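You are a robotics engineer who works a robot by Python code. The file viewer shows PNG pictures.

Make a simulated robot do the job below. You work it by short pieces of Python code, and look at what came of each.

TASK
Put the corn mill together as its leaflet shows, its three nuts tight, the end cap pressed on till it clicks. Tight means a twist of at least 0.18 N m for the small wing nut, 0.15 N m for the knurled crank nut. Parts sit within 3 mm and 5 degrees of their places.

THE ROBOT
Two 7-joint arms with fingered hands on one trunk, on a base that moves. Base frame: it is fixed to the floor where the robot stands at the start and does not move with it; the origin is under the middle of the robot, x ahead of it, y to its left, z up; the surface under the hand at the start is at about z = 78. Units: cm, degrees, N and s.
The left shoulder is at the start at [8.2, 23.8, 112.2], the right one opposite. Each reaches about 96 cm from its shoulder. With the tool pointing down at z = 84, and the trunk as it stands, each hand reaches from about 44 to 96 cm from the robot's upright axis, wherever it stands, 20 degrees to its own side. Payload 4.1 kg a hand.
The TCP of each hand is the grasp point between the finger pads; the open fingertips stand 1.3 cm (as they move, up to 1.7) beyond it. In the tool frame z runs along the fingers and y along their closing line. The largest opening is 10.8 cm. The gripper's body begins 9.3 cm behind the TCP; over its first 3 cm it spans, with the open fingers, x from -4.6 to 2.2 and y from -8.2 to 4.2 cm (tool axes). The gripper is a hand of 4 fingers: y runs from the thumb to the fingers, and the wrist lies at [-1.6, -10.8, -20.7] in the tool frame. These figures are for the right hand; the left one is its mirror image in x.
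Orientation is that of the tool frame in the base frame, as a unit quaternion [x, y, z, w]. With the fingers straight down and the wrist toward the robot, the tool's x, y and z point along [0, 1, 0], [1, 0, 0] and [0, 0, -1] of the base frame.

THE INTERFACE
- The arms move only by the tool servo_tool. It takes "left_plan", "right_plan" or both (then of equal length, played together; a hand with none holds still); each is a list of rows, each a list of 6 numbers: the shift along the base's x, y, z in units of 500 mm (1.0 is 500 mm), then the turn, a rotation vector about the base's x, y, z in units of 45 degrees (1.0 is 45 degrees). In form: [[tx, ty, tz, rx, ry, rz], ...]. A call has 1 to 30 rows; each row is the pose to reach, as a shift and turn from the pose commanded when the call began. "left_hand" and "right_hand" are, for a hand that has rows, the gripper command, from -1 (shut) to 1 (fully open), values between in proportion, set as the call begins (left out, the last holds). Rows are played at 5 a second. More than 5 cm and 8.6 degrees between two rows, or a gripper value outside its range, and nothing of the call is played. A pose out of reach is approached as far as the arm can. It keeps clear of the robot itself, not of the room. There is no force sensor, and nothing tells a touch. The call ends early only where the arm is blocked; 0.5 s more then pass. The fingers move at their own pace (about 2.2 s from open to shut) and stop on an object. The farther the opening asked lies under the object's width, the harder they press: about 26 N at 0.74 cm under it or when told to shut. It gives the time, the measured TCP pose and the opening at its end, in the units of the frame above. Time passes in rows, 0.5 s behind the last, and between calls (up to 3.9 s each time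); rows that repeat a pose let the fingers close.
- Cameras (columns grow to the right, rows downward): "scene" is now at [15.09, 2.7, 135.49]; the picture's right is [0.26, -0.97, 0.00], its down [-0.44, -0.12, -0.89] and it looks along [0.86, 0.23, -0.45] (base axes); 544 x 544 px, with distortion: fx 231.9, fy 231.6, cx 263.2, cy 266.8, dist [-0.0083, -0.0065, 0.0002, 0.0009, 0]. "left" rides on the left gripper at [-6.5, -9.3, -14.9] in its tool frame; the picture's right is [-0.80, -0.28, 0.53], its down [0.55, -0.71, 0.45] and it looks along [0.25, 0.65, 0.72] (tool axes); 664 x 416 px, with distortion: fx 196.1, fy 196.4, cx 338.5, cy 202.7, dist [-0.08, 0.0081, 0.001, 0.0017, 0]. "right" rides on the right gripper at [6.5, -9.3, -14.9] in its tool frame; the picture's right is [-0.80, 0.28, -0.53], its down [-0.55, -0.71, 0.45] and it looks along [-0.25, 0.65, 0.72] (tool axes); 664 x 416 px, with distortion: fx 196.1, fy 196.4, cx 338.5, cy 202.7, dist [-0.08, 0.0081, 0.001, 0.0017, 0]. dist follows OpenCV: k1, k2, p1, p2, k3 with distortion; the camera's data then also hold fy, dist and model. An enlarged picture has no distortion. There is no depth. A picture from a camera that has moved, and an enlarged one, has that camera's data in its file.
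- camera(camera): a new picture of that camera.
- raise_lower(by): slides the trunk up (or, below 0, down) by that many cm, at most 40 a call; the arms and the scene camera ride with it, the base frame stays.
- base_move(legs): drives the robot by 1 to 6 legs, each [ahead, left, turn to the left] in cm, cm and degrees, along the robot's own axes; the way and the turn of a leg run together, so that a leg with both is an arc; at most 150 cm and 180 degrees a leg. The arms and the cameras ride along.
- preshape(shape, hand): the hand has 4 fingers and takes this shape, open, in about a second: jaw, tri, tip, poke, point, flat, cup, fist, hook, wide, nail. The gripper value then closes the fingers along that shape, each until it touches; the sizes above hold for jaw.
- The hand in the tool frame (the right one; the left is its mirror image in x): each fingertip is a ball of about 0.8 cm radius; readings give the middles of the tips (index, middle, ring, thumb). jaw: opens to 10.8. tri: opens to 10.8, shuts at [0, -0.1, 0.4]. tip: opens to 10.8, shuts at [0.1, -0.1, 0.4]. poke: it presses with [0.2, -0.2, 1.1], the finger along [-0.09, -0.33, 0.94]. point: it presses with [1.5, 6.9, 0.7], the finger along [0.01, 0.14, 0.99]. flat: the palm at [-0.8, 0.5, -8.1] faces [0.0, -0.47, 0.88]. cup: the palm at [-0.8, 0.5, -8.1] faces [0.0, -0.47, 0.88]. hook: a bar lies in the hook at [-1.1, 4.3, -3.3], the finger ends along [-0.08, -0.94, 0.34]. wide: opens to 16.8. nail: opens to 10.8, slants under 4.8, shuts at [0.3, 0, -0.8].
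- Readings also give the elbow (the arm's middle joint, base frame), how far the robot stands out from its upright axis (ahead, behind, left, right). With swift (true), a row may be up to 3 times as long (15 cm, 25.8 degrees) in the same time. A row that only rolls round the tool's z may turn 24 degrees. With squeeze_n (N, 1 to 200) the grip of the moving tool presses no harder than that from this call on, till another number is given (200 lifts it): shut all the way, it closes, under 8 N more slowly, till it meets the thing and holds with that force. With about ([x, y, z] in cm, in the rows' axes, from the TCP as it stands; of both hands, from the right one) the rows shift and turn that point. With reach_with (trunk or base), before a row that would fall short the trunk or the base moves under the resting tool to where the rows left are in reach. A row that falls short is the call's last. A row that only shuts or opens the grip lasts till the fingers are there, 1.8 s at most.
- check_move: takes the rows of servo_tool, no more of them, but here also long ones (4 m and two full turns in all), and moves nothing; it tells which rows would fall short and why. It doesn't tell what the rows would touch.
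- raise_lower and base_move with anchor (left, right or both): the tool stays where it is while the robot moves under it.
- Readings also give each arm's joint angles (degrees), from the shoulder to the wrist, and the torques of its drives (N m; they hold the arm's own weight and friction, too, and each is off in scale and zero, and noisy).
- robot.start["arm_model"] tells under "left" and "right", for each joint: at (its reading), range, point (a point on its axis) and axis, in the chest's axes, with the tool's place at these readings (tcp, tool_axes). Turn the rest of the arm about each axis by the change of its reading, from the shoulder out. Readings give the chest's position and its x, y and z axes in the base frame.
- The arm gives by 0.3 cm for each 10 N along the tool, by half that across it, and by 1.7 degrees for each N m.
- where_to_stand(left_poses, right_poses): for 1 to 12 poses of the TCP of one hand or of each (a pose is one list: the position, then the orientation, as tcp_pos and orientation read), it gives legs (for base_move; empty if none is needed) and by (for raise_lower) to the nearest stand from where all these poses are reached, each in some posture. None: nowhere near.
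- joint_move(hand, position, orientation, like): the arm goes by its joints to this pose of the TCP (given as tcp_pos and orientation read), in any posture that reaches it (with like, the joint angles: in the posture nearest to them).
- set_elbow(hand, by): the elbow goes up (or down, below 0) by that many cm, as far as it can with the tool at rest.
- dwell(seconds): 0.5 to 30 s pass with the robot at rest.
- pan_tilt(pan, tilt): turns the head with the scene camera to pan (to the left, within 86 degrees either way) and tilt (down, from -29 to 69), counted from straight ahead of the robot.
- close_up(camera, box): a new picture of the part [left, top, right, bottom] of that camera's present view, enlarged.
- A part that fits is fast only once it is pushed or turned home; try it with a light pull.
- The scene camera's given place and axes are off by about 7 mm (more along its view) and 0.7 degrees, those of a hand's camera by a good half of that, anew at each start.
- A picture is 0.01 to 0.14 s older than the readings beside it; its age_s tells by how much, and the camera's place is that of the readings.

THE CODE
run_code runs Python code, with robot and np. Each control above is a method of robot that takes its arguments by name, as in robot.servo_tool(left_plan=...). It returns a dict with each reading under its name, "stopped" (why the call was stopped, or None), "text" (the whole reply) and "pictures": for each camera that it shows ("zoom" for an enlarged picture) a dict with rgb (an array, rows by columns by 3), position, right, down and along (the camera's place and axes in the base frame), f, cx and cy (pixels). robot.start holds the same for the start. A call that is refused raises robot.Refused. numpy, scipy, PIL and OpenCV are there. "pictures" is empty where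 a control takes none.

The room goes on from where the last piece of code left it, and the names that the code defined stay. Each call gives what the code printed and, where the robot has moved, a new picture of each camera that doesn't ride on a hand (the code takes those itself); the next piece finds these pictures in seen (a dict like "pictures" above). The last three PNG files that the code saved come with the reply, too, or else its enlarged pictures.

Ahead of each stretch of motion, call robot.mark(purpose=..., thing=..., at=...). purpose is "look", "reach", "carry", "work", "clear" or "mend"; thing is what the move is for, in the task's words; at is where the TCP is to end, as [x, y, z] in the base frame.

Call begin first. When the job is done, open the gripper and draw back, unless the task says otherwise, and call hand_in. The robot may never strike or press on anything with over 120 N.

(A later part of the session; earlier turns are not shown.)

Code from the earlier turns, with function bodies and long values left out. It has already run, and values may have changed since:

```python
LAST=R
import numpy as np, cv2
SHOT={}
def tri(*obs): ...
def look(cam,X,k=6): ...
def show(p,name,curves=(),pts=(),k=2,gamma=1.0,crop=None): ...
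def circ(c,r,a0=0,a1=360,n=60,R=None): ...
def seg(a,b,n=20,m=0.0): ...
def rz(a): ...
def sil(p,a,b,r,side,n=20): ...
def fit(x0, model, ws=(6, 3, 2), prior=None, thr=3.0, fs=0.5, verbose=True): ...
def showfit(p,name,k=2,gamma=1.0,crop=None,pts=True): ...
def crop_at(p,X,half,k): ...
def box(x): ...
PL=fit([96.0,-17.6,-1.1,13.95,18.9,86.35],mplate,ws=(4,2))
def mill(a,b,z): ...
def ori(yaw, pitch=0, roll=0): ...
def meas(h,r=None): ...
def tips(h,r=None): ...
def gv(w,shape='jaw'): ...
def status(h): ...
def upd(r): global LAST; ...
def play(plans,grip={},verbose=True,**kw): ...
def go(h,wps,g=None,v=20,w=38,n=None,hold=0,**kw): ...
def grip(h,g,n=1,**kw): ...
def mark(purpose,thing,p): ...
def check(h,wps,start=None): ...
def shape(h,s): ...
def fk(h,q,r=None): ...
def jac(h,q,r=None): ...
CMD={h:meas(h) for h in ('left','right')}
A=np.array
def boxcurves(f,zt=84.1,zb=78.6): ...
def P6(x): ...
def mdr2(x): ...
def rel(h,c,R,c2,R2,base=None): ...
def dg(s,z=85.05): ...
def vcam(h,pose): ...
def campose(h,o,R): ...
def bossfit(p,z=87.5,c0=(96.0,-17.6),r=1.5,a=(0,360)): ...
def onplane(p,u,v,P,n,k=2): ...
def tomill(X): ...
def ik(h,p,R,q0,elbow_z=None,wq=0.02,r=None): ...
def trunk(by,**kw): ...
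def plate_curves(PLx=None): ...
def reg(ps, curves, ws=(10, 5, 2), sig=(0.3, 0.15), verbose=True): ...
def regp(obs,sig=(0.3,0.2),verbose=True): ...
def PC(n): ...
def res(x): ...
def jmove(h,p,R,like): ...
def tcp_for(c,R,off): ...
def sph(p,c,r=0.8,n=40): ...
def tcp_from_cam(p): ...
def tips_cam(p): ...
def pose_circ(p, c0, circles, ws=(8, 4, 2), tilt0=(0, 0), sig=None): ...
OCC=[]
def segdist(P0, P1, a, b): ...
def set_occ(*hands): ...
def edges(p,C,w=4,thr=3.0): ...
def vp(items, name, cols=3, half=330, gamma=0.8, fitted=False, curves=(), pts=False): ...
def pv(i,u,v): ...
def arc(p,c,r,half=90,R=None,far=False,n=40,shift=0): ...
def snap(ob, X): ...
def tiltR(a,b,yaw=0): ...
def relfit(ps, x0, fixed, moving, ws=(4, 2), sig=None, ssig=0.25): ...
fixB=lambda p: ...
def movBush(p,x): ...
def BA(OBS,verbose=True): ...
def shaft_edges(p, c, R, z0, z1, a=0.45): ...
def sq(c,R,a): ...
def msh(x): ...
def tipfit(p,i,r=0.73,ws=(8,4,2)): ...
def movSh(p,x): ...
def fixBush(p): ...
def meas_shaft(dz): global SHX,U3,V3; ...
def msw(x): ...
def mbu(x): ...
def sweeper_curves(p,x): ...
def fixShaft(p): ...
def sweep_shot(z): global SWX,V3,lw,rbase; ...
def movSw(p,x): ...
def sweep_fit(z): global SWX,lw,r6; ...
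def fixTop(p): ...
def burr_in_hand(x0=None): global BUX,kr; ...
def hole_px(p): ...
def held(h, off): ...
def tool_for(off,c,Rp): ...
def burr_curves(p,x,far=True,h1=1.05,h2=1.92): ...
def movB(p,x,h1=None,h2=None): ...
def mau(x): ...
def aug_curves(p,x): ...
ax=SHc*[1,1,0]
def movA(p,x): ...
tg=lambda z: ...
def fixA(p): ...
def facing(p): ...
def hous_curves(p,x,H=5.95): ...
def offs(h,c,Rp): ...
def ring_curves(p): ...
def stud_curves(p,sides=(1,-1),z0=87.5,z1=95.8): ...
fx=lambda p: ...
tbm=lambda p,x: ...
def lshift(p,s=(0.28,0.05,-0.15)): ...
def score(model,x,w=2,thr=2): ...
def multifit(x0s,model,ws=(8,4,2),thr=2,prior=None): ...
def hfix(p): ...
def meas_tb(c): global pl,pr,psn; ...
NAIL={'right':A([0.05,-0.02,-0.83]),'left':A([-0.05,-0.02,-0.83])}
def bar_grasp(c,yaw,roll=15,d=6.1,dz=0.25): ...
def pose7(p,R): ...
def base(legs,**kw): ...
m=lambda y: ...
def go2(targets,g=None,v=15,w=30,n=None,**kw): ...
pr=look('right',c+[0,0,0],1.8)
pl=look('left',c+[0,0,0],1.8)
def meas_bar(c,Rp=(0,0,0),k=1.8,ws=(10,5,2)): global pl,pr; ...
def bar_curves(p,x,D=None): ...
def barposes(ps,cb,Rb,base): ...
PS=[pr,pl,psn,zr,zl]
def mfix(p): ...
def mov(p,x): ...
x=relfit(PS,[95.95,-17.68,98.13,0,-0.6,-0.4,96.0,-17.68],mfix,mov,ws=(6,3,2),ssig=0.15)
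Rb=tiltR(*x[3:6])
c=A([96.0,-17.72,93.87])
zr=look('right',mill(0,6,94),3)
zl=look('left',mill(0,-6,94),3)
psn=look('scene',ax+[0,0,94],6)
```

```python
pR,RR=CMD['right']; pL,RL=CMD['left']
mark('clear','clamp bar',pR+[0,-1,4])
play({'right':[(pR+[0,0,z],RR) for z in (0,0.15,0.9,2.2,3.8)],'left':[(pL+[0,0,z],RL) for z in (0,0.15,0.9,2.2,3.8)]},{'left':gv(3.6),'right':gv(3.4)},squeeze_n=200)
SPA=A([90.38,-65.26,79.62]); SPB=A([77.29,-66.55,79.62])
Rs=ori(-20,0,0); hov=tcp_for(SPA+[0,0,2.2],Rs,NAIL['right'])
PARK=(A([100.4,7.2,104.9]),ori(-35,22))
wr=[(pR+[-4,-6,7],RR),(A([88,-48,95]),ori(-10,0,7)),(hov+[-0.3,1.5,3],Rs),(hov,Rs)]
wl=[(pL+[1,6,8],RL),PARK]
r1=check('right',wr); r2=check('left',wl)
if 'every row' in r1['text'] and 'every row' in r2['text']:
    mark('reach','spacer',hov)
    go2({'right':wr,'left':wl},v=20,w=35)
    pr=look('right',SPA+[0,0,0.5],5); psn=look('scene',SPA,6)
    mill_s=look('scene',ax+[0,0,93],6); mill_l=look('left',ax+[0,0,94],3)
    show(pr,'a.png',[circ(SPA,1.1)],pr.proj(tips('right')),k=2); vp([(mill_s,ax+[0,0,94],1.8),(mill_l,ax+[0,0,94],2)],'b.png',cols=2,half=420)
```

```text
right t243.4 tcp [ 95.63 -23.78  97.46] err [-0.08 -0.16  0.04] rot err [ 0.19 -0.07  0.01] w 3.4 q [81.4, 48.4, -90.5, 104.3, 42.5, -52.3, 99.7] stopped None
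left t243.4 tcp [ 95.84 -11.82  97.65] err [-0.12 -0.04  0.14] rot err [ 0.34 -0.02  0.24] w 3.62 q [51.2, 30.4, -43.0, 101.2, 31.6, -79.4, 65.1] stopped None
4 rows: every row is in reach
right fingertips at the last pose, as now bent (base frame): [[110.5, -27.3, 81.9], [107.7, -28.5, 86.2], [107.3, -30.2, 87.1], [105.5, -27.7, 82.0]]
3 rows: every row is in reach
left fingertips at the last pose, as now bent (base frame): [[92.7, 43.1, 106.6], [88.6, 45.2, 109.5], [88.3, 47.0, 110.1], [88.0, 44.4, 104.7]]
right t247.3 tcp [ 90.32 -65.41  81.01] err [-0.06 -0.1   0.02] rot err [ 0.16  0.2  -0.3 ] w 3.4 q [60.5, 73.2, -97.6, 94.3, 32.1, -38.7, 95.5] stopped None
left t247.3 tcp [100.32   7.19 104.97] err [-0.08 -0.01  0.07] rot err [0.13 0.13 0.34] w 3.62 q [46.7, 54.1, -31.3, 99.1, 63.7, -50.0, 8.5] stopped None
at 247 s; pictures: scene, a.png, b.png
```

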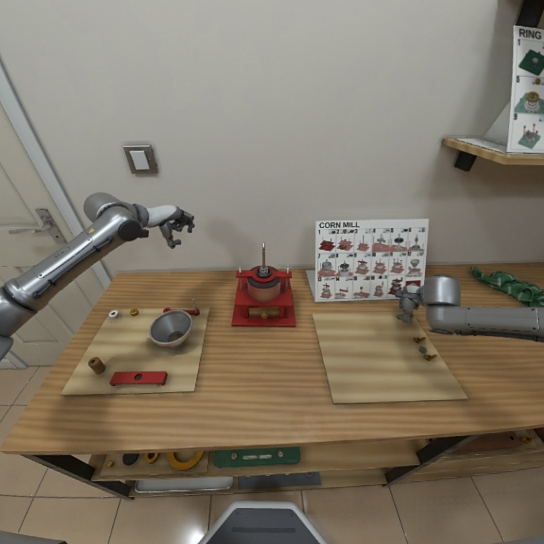

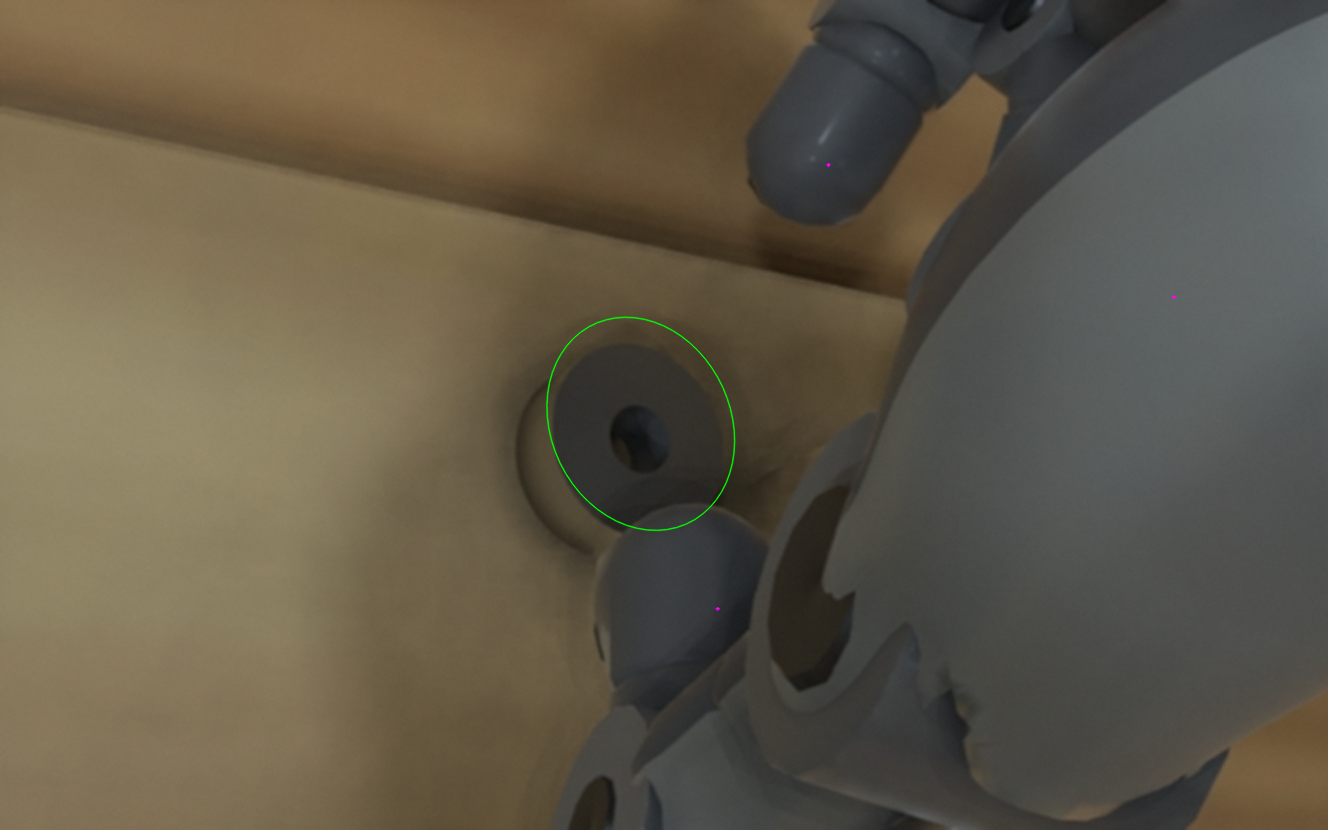

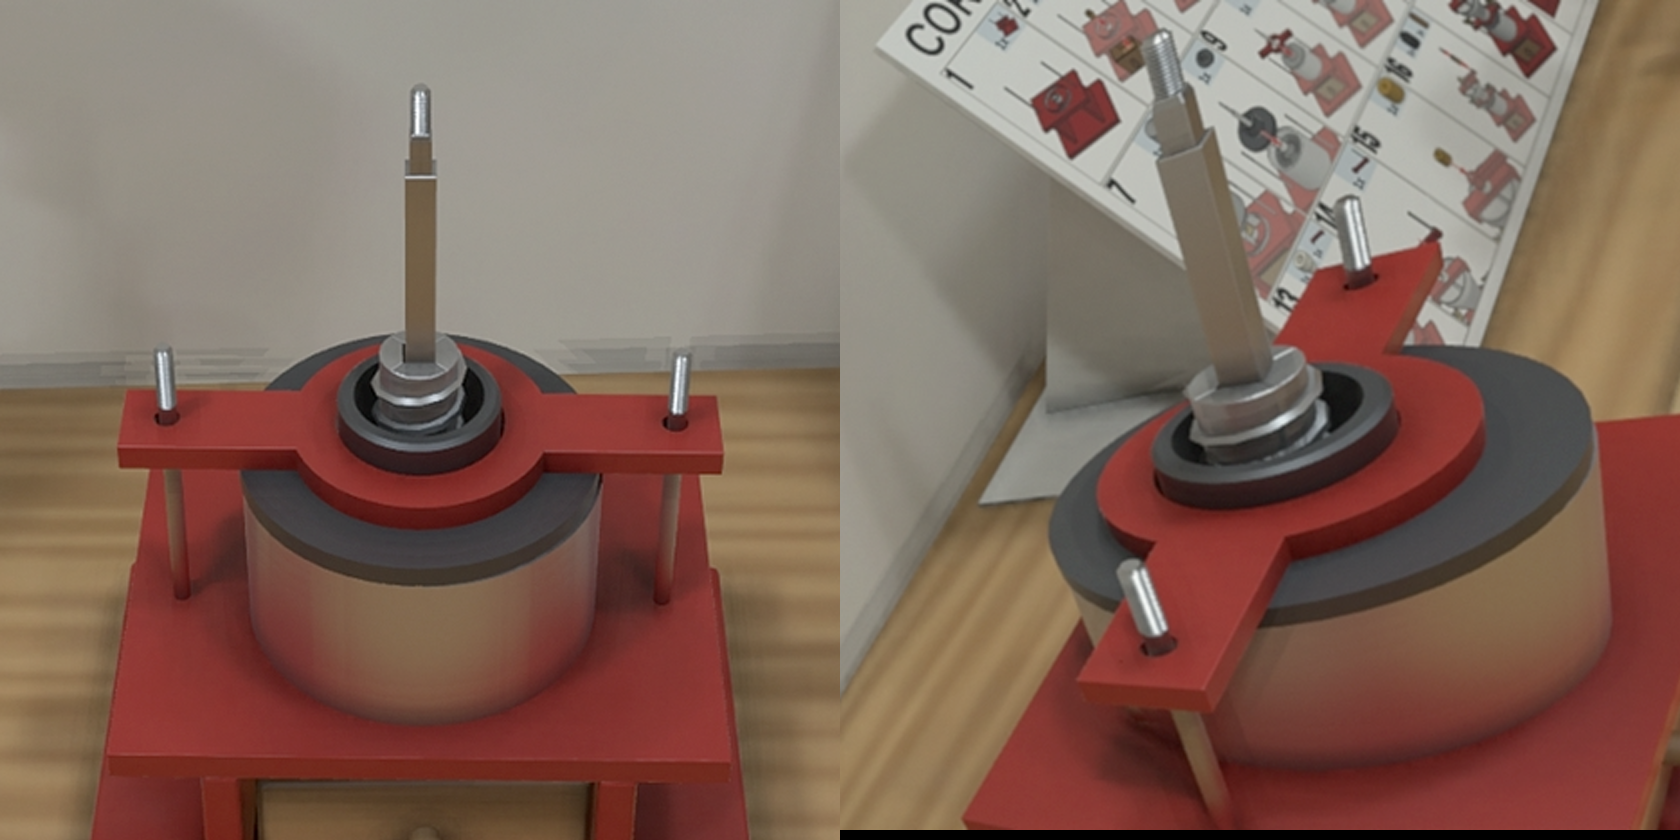

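```python
def cyl_curves(p,x,ro,ri,h,bottom=True):
    c=A(x[:3]); R=tiltR(x[3],x[4]); out=[circ(c,ro,R=R,n=48)]+([circ(c,ri,R=R,n=24)] if ri else [])
    if bottom: out.append(arc(p,c-R[:,2]*h,ro,65,R,n=24))
    return out
set_occ('right')
pl=look('left',SPA,6)
show(psn,'b.png',[circ(SPA,1.0)],k=3,crop=crop_at(psn,SPA,400,3))
y=fit([90.25,-65.3,79.6,1.0,0.35,0.8],lambda y:[(p,c) for p in (pr,psn) for c in cyl_curves(p,[*y[:3],0,0],*y[3:])],ws=(8,4,2),thr=1.5,prior=lambda y:[(y[2]-79.6)/0.1])
showfit(pr,'a.png',gamma=0.6)
print(tips_cam(pr)[[0,3]]-y[:3])
# studs
OCC.clear()
def stud_tip(p,c,z0=-2.1): return [sil(p,c+[0,0,z0],c+[0,0,-0.35],0.3,s) for s in (1,-1)]+[arc(p,c,0.19,80,far=True,n=12)]
zs={b:(look('scene',mill(0,7.8*b,95),6),look('left',mill(0,7.8*b,95),6)) for b in (1,-1)}
STUD={}
for b in (1,-1):
    STUD[b]=fit(mill(0,7.8*b,96.7),lambda y:[(p,c) for p in zs[b] for c in stud_tip(p,y)],ws=(10,5,2))
vp([(p,STUD[b],5 if p.cam=='scene' else 3) for b in (1,-1) for p in zs[b]],'c.png',cols=4,half=240,curves=[c for b in (1,-1) for c in [circ(STUD[b],0.19),circ(STUD[b]-[0,0,2.8],0.38)]])
```

```text
fit [ 90.07 -65.04  79.94   0.98   0.34   0.8 ] n 151 med px 0.21
[[ 2.55 -0.92  1.81]
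 [-2.1   0.57  1.99]]
fit [ 96.27 -10.05  96.27] n 75 med px 0.22
fit [ 96.1  -25.7   96.56] n 67 med px 0.26
at 247 s; pictures: b.png, a.png, c.png
```

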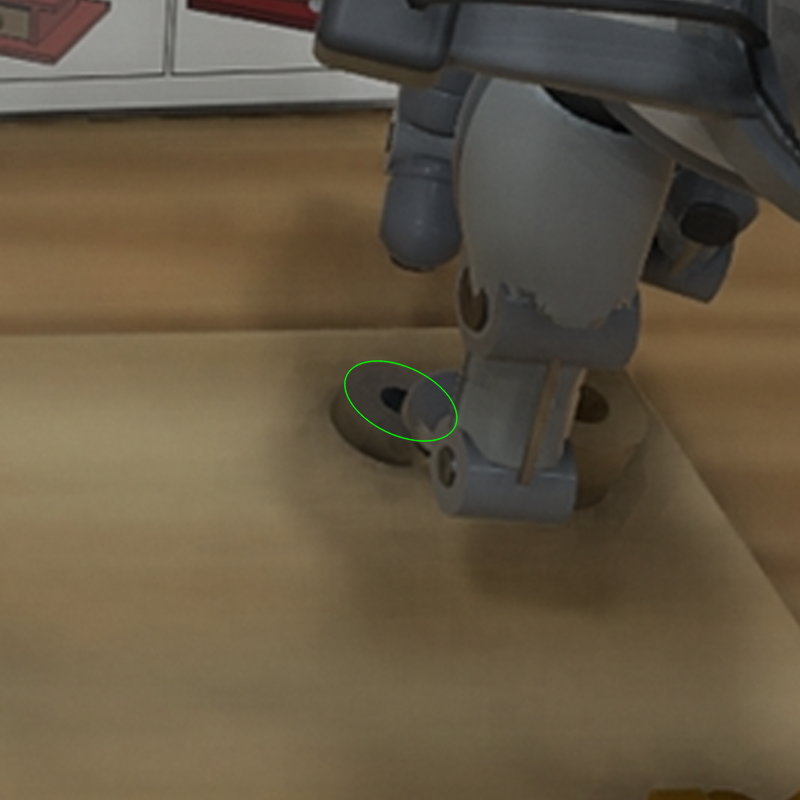

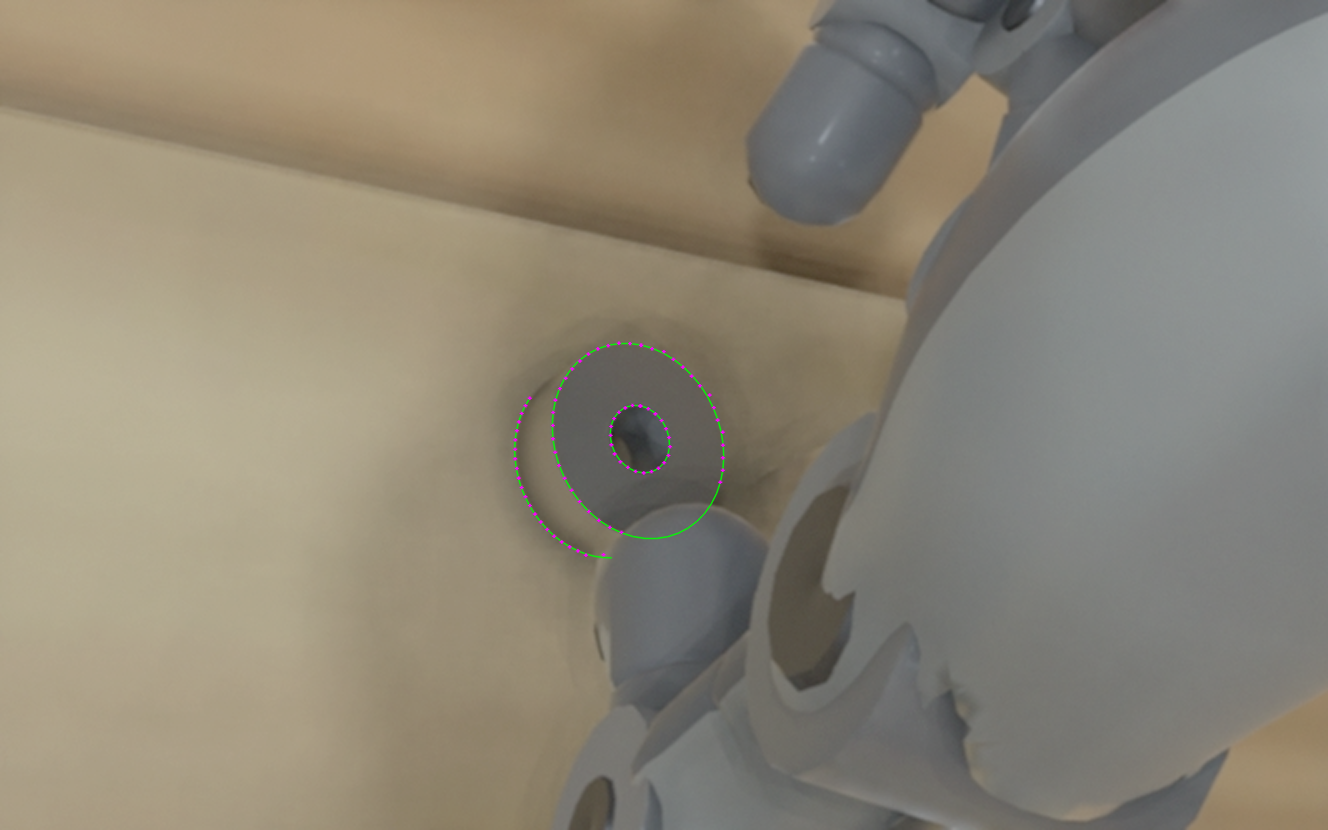

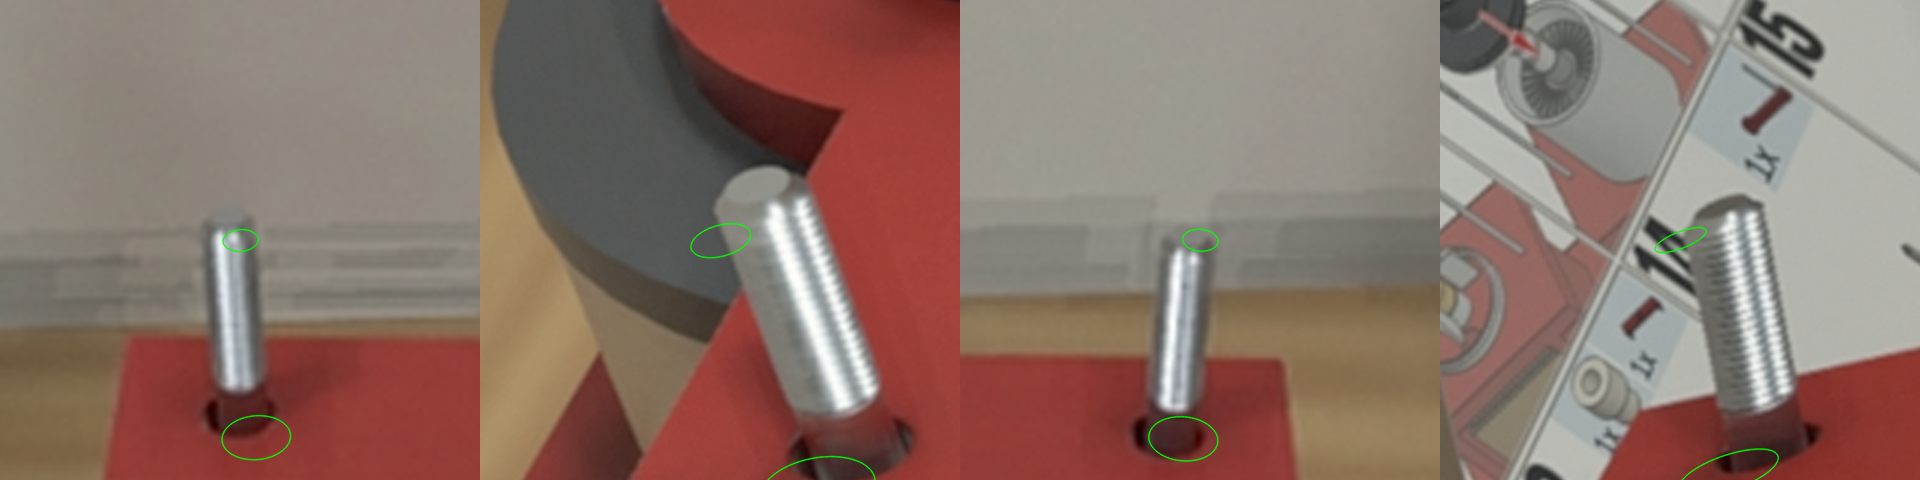

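```python
set_occ('right')
SD=(1.0,0.345,0.8)
y=fit([90.25,-65.2,79.6],lambda y:[(pr,c) for c in cyl_curves(pr,[*y[:3],0,0],*SD)],ws=(6,3,2),thr=1.5,prior=lambda y:[(y[2]-79.6)/0.05])
mid=tips_cam(pr)[[0,3]].mean(0); d=y+[0,0,0.27]-mid; print(d)
p,R=CMD['right']
mark('reach','spacer',p+d)
go('right',[(p+d*[1,1,0.4],R),(p+d,R)],g=gv(2.8),n=4)
pr=look('right',SPA+[0,0,0.5],6)
set_occ('right')
y=fit(y,lambda y:[(pr,c) for c in cyl_curves(pr,[*y[:3],0,0],*SD)],ws=(8,4,2),thr=1.5,prior=lambda y:[(y[2]-79.6)/0.05])
print((tips_cam(pr)[[0,3]]-y[:3])@rz(-20),LAST['right_fingertips'])
pl=look('left',SPA,6)
showfit(pr,'a.png',gamma=0.6,pts=False); show(pl,'b.png',k=2,gamma=0.7)
```

```text
fit [ 90.19 -65.23  79.61] n 85 med px 0.14
[-0.11 -0.01 -1.95]
right t248.3 tcp [ 90.34 -65.41  79.25] err [ 0.07 -0.09  0.21] rot err [ 0.16  0.2  -0.3 ] w 2.7 q [58.2, 71.7, -96.9, 92.3, 30.0, -37.9, 96.7] stopped None
fit [ 90.23 -65.25  79.6 ] n 72 med px 0.13
[[ 2.19  0.13  0.04]
 [-2.24  0.01  0.33]] [[0.15, 2.18, -0.59], [-1.0, -0.39, -5.1], [-2.72, -0.81, -6.02], [0.0, -2.25, -0.86]]
at 248 s; pictures: scene, a.png, b.png
```

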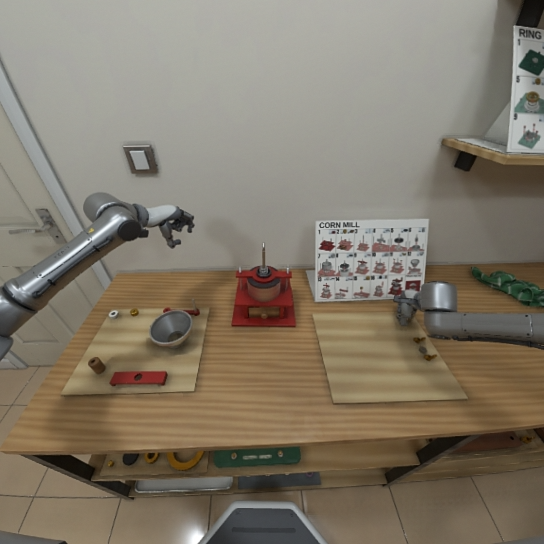

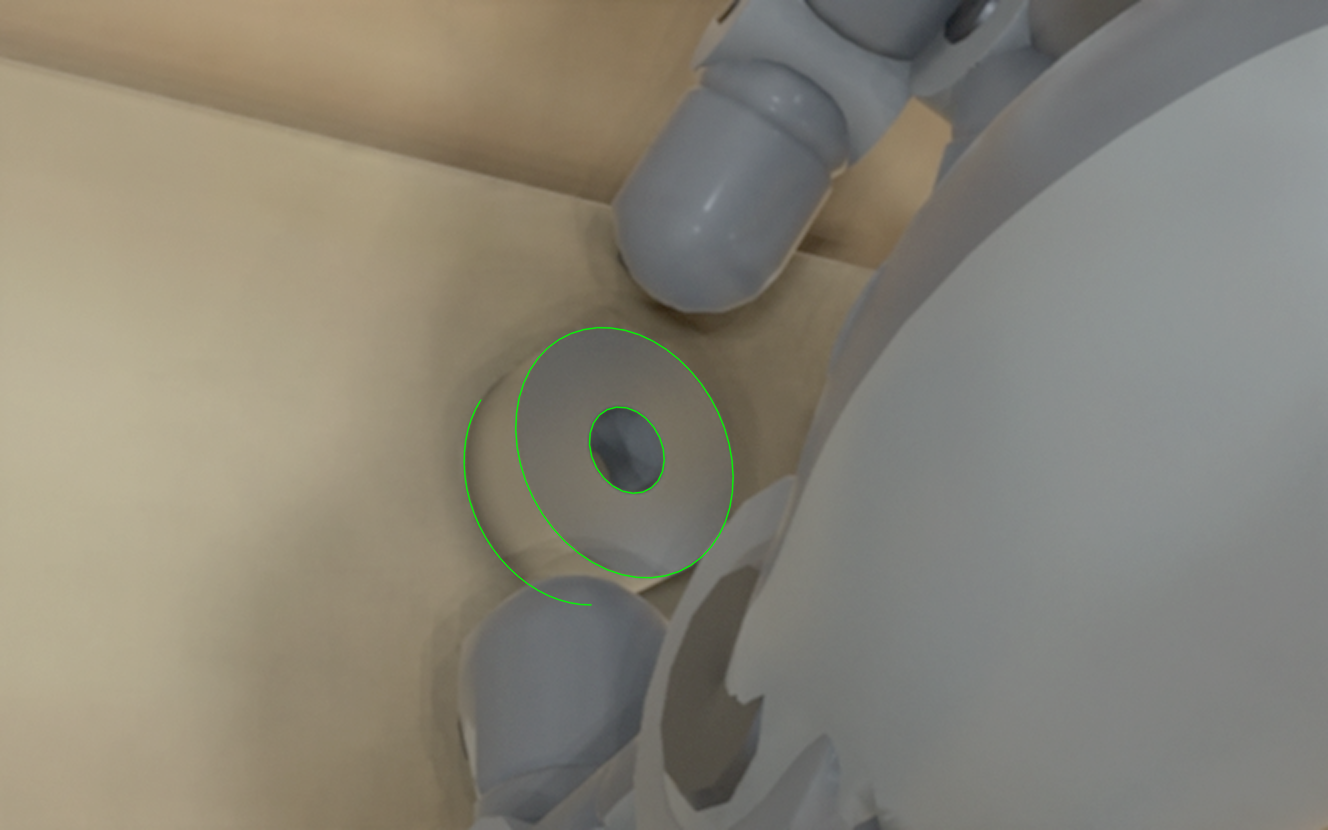

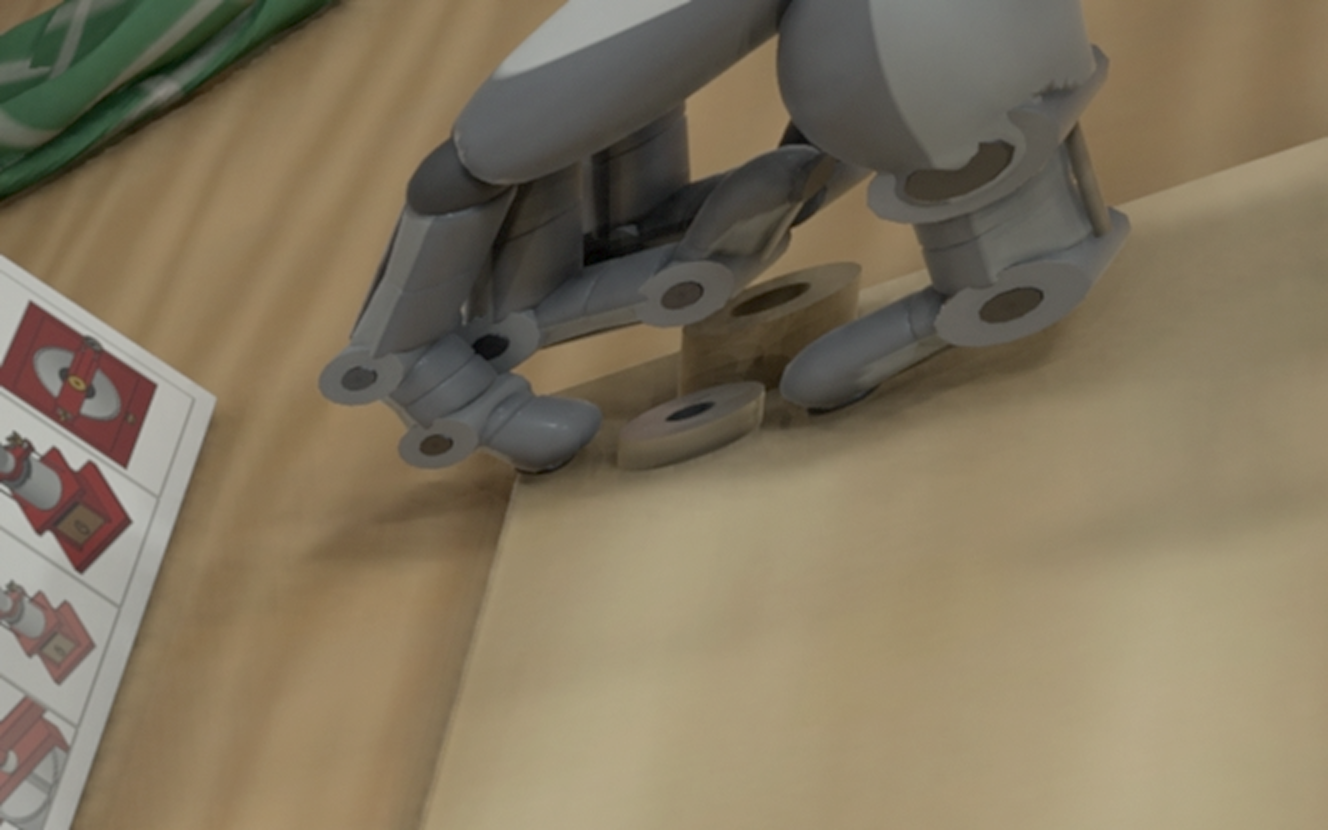

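```python
grip('right',-1,squeeze_n=6)
print(LAST['right_fingertips'])
p,R=CMD['right']
mark('carry','spacer',p+[0,0,4])
play({'right':[(p+[0,0,z],R) for z in (0.5,1.2,2,2.8,3.6,4.2)]})
def in_hand(h,curves,c0,k=6,tilts=(-6,0,6),extra=(),ws=(12,6,3,2),thr=1.5,cams=None):
    global pr,pl,psn
    ps=[look(h,c0,k)]+[look(c,c0,6) for c in (cams or [])]
    set_occ(h); in_hand.ps=ps
    x=multifit([[*c0,a,b,*extra] for a in tilts for b in tilts],lambda x:[(p,c) for p in ps for c in curves(p,x)],ws=ws,thr=thr)
    print('tips',(tips_cam(ps[0])[[0,3]]-x[:3])@meas(h)[1]*[1,1,-1],LAST[h+'_fingertips'],LAST[h+'_width'])
    return x
spc=lambda p,x: cyl_curves(p,x,*SD)
c0=tips('right')[[0,3]].mean(0)+[0,0,-0.35]
xs=in_hand('right',spc,c0)
pl=look('left',c0,6)
showfit(in_hand.ps[0],'a.png',gamma=0.6,pts=False); show(pl,'b.png',k=2,gamma=0.7)
```

```text
right t249.4 tcp [ 90.14 -65.25  79.03] err [-0.14  0.07 -0.01] rot err [ 0.16  0.2  -0.3 ] w 1.28 q [58.2, 71.7, -96.9, 92.4, 30.0, -37.9, 96.7] stopped None
[[0.22, 1.43, -0.66], [-0.93, -0.4, -5.35], [-2.73, -0.83, -6.24], [0.02, -1.49, -0.9]]
right t251.1 tcp [ 90.23 -65.25  83.28] err [-0.05  0.08  0.04] rot err [ 0.1   0.05 -0.3 ] w 1.03 q [62.6, 75.1, -97.9, 97.0, 34.1, -40.0, 94.2] stopped None
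fit [ 89.42 -64.18  85.36   2.68   6.37] n 34 med px 0.33
tips [[-0.5   2.62 -1.36]
 [-0.72 -0.09 -1.15]] [[0.33, 1.3, -0.7], [-0.93, -0.17, -6.33], [-2.71, -0.47, -7.07], [0.11, -1.41, -0.91]] 1.03
at 251 s; pictures: scene, a.png, b.png
```

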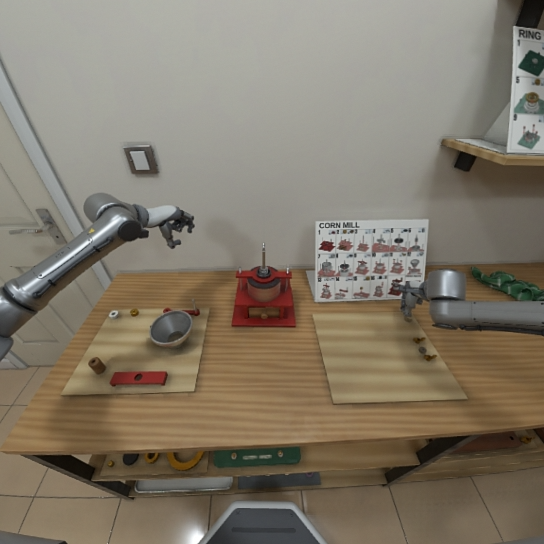

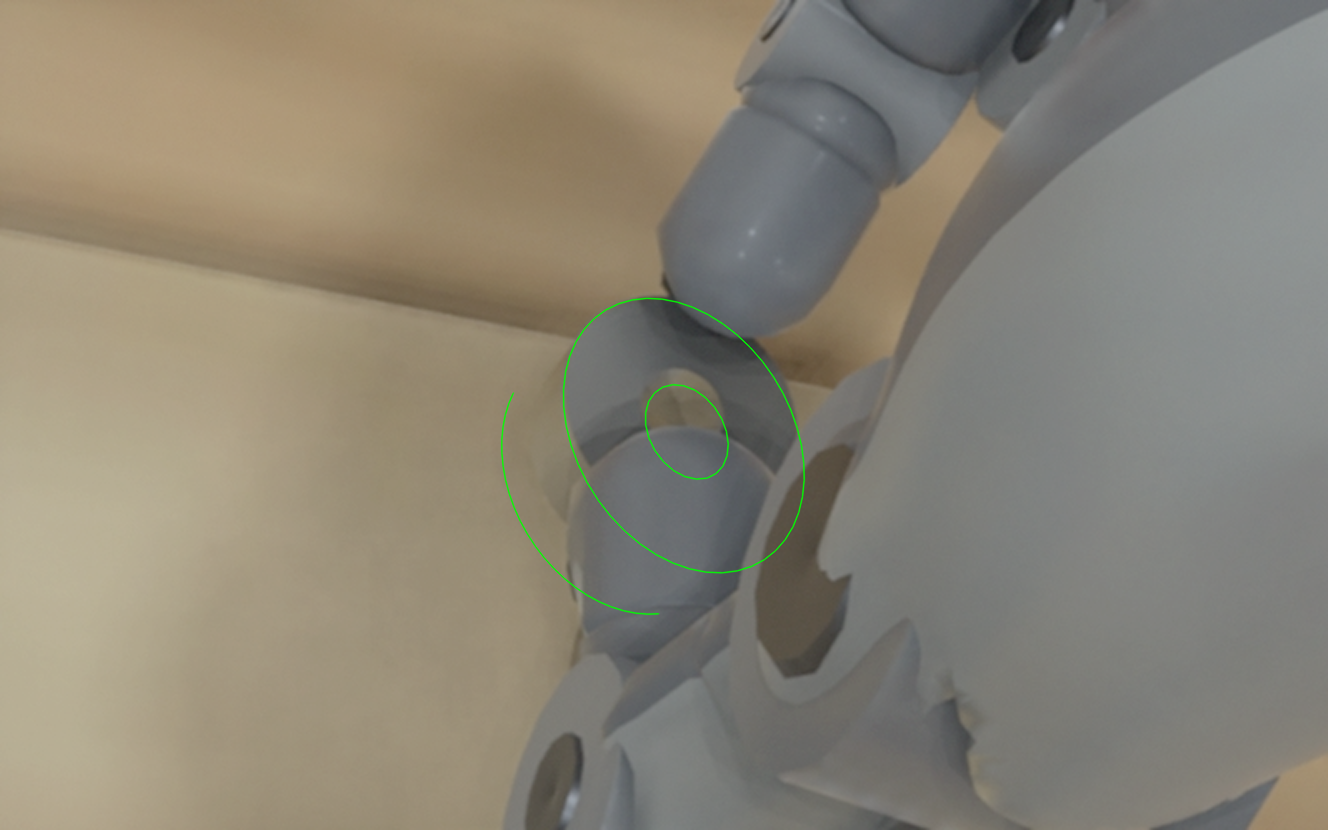

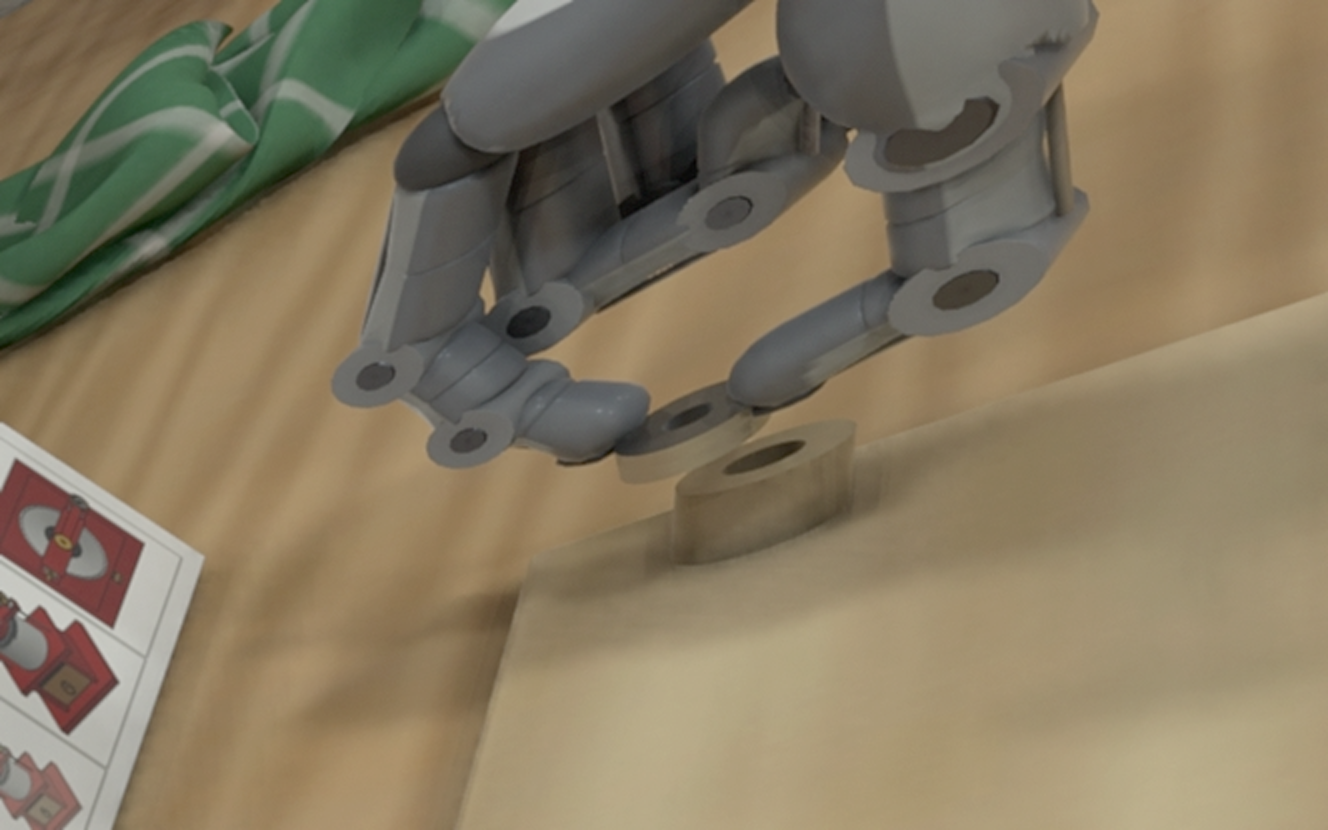

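```python
pr=in_hand.ps[0]
mid=tips('right')[[0,3]].mean(0)
# one-camera fit with the centre kept between the tips
def held_fit(ps,curves,mid,dz=-0.65,extra=(),tilts=(-6,0,6),ws=(10,5,2),sig=0.08,thr=1.5,u=None):
    R=meas(ps[0].cam)[1] if u is None else u
    pri=lambda x:[((x[:3]-mid)@R[:,1])/sig,x[3]/10,x[4]/10]
    return multifit([[*(mid+[0,0,dz+e]),a,b,*extra] for a in tilts for b in tilts for e in (-0.12,0.12)],lambda x:[(p,c) for p in ps for c in curves(p,x)],ws=ws,thr=thr,prior=pri)
OCC[:]=[(a_,b_,r_*0.92) for a_,b_,r_ in OCC]
xs=held_fit([pr],spc,tips_cam(pr)[[0,3]].mean(0))
print(xs[:3]-tips_cam(pr)[[0,3]])
showfit(pr,'a.png',gamma=0.6,pts=True,crop=crop_at(pr,xs[:3],300,2)); show(pl,'b.png',spc(pl,xs),pl.proj(tips('right')),k=4,gamma=0.7,crop=crop_at(pl,xs[:3],450,4))
```

```text
fit [ 90.4  -65.33  83.48  -9.27   6.93] n 33 med px 0.19
[[-1.3   0.23 -0.51]
 [ 1.32 -0.5  -0.73]]
at 251 s; pictures: a.png, b.png
```

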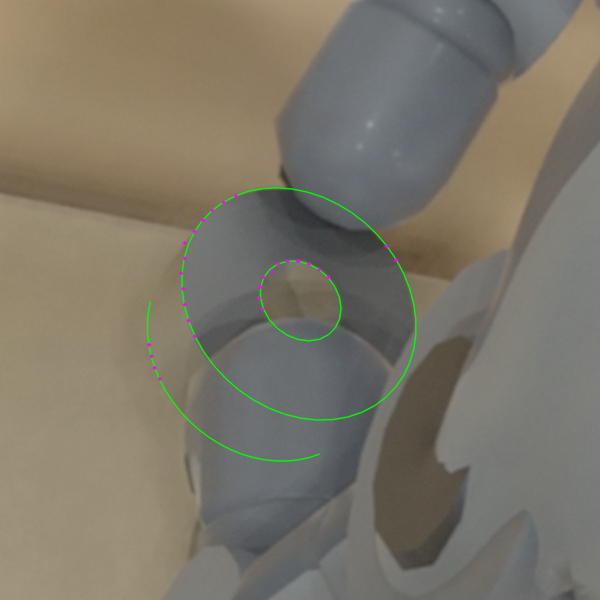

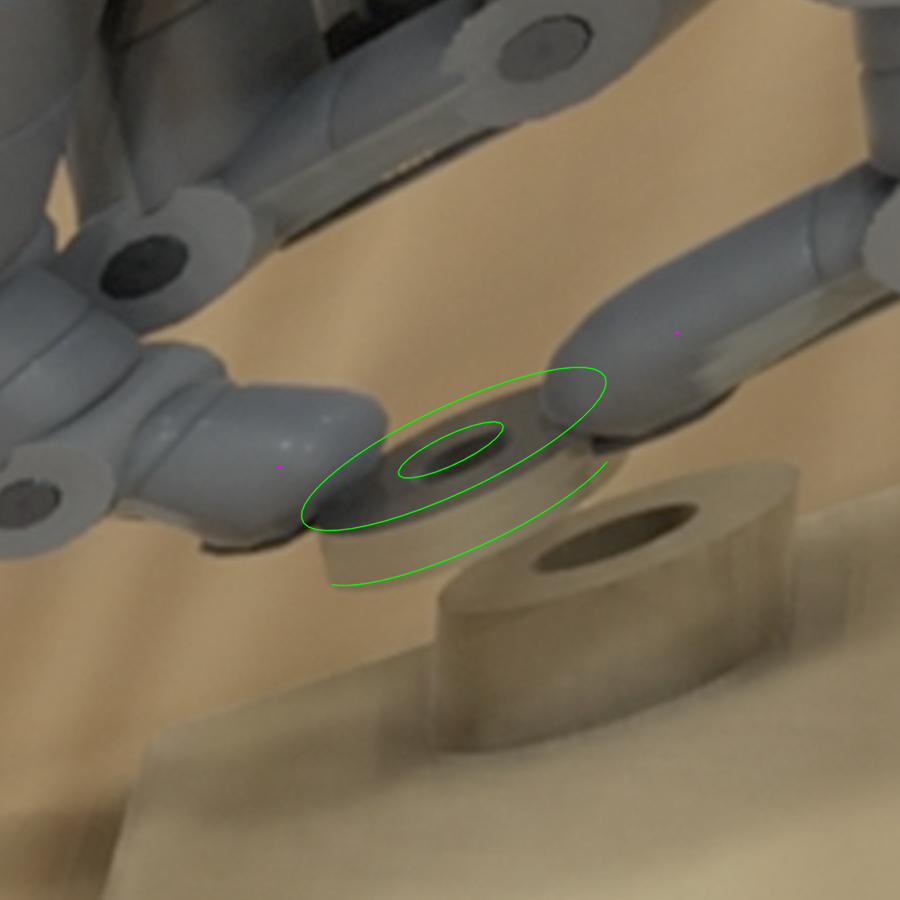

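```python
OCC.clear()
s1,e1=tri(pv(0,228,216),pv(1,757,186)); s2,e2=tri(pv(2,1186,238),pv(3,1727,204)); print(s1,e1,s2,e2)
for b,s_ in ((1,s1),(-1,s2)):
    STUD[b]=fit(s_,lambda y:[(p,c) for p in zs[b] for c in stud_tip(p,y)],ws=(3,2))
print(mill(0,7.8,96.7),mill(0,-7.8,96.7))
offS=offs('right',xs[:3],tiltR(xs[3],xs[4]))
ST=A([95.93,-25.52,96.7])
w1=tool_for(offS,[88,-55,88],rz(8)); w2=tool_for(offS,[90,-35,98],rz(30)); w3=tool_for(offS,ST+[-1,-1,3],rz(39)); w4=tool_for(offS,ST+[0,0,1.35],rz(40))
r=check('right',[w1,w2,w3,w4])
mark('carry','spacer',w4[0])
go('right',[w1,w2,w3,w4],v=16,w=25)
c0,_=held('right',offS)
pr=look('right',c0+[0,0,-1],6); psn=look('scene',c0+[0,0,-1],6); pl=look('left',c0+[0,0,-1],6)
print(LAST['right_fingertips'])
vp([(pr,c0+[0,0,-1],1.6),(psn,c0+[0,0,-1],5),(pl,c0+[0,0,-1],3)],'a.png',half=330)
```

```text
[95.86 -9.99 96.9 ] [0.02, 0.02] [ 95.65 -25.49  96.93] [0.01, 0.01]
fit [ 95.92 -10.1   96.8 ] n 82 med px 0.21
fit [ 95.66 -25.35  96.98] n 82 med px 0.18
[96.1  -9.94 96.7 ] [ 95.95 -25.54  96.7 ]
4 rows: every row is in reach
right fingertips at the last pose, as now bent (base frame): [[99.2, 12.4, 98.7], [99.4, 9.5, 103.9], [100.4, 7.9, 104.3], [97.3, 10.5, 98.7]]
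right t255.4 tcp [ 95.61 -25.55  97.85] err [-0.13 -0.02  0.  ] rot err [-0.07 -0.13 -0.12] w 0.98 q [86.4, 52.2, -96.5, 102.1, 54.0, -35.9, 75.1] stopped None
[[0.25, 1.38, -0.72], [-0.93, -0.17, -6.33], [-2.68, -0.42, -6.98], [0.11, -1.41, -0.91]]
at 255 s; pictures: scene, a.png
```

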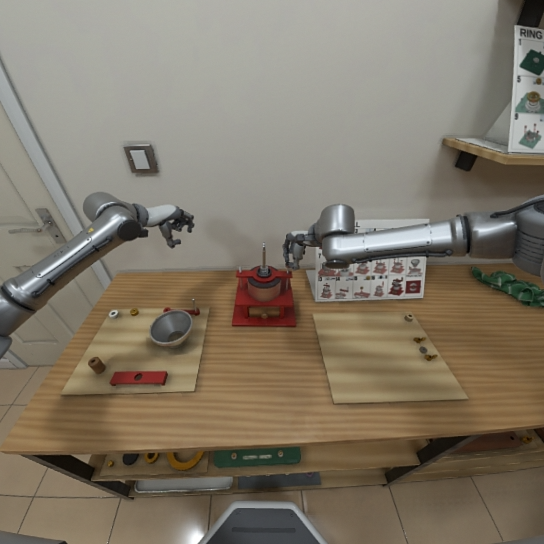

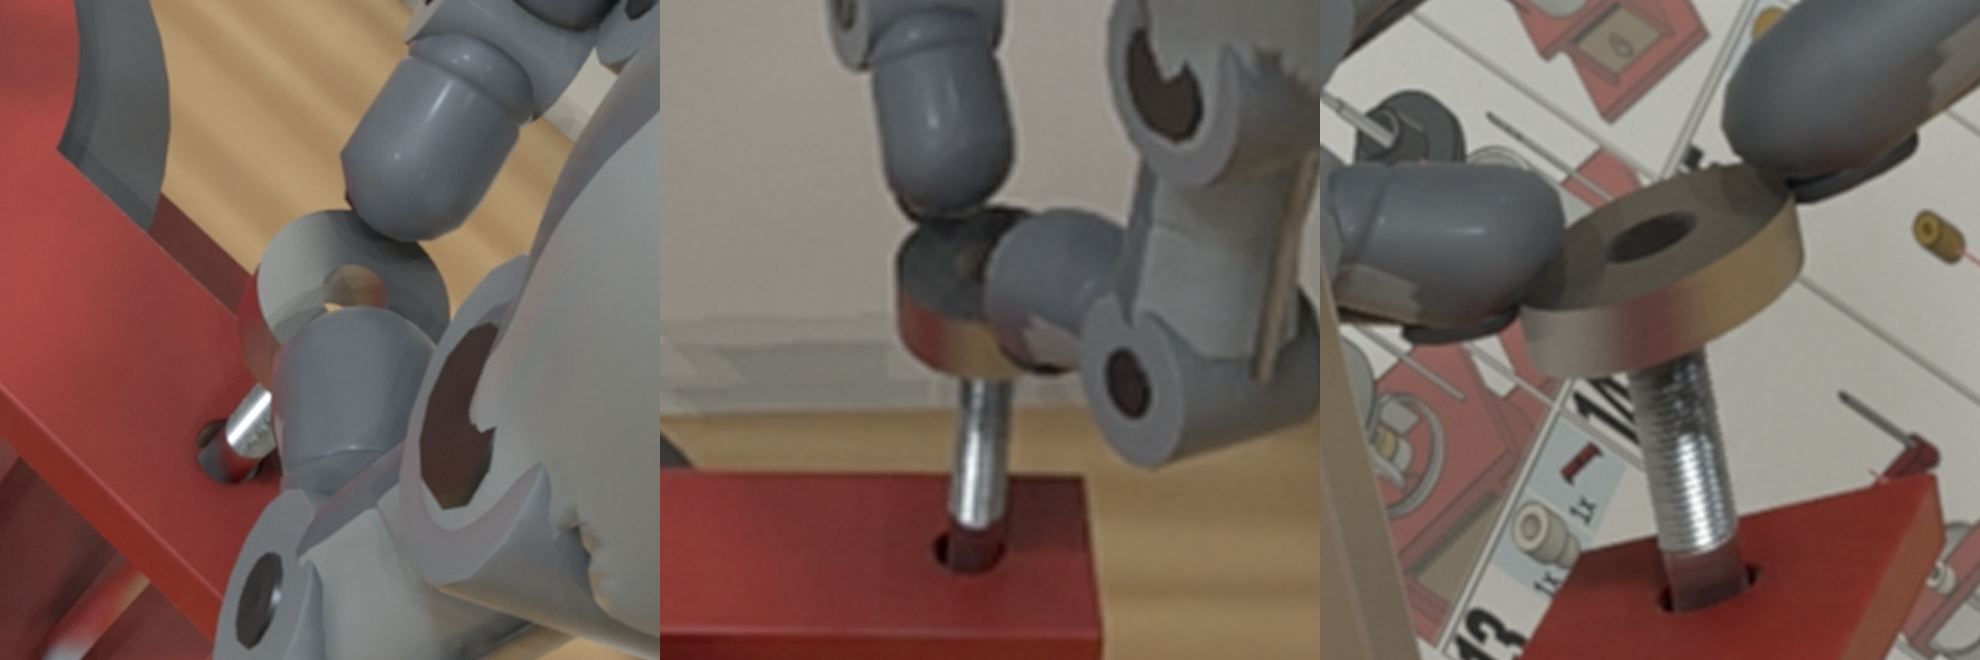

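```python
BZ=93.87
def sfix(b,z0=94.0,z1=95.9):
    S=mill(0,7.8*b,0)
    def f(p):
        return [sil(p,S+[0,0,z0],S+[0,0,z1],0.3,s) for s in (1,-1)]+[seg(mill(sx*1.39,6.2*b,BZ),mill(sx*1.39,9.1*b,BZ),14) for sx in (1,-1)]+[seg(mill(-1.3,9.2*b,BZ),mill(1.3,9.2*b,BZ),12)]
    return f
def align_cams(ps,fixed,ws=(14,8,4,2),ssig=0.3):
    # per shot: shift the camera so that the fixed curves fit
    for p in ps:
        k=p.shot; s0=SHOT.get(k,np.zeros(6)).copy()
        def model(y):
            SHOT[k]=np.r_[y,0,0,0]; return [(p,c) for c in fixed(p)]
        y=multifit([s0[:3]+d for d in ([0,0,0],[0.2,0,0],[-0.2,0,0],[0,0.2,0],[0,-0.2,0])],model,ws=ws,prior=lambda y:(y-s0[:3])/ssig*2); model(y)
set_occ('right'); OCC[:]=[(a_,b_,r_*0.92) for a_,b_,r_ in OCC]
lshift(pl,(0.25,0.0,-0.15)); align_cams([pr,psn,pl],sfix(-1))
m=lambda x:[(p,c) for p in (pr,psn,pl) for c in spc(p,x)]
xs=multifit([[*(c0+[0,0,dz]),a,b] for a in (-6,6) for b in (-6,6) for dz in (-0.15,0.1)],m,ws=(10,5,2),thr=1.5)
xs=relfit([pr,psn,pl],xs,sfix(-1),spc,ws=(3,2))
print('bottom - stud',xs[:3]-0.8*tiltR(*xs[3:5])[:,2]-mill(0,-7.8,96.7))
vp([(pr,c0+[0,0,-1],1.6),(psn,c0+[0,0,-1],5),(pl,c0+[0,0,-1],3)],'a.png',half=330,fitted=True)
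```

```text
fit [ 0.1   0.2  -0.05] n 32 med px 0.10
fit [-0.01 -0.03 -0.01] n 62 med px 0.45
fit [ 0.07 -0.01 -0.06] n 82 med px 0.34
fit [ 95.82 -25.42  98.01  -5.31   1.12] n 145 med px 0.42
fit [ 95.83 -25.42  98.01  -5.01   0.18   0.06   0.03  -0.04   0.     0.2    0.16  -0.04  -0.01   0.01] n 313 med px 0.32
bottom - stud [-0.12  0.05  0.52]
at 255 s; pictures: a.png
```

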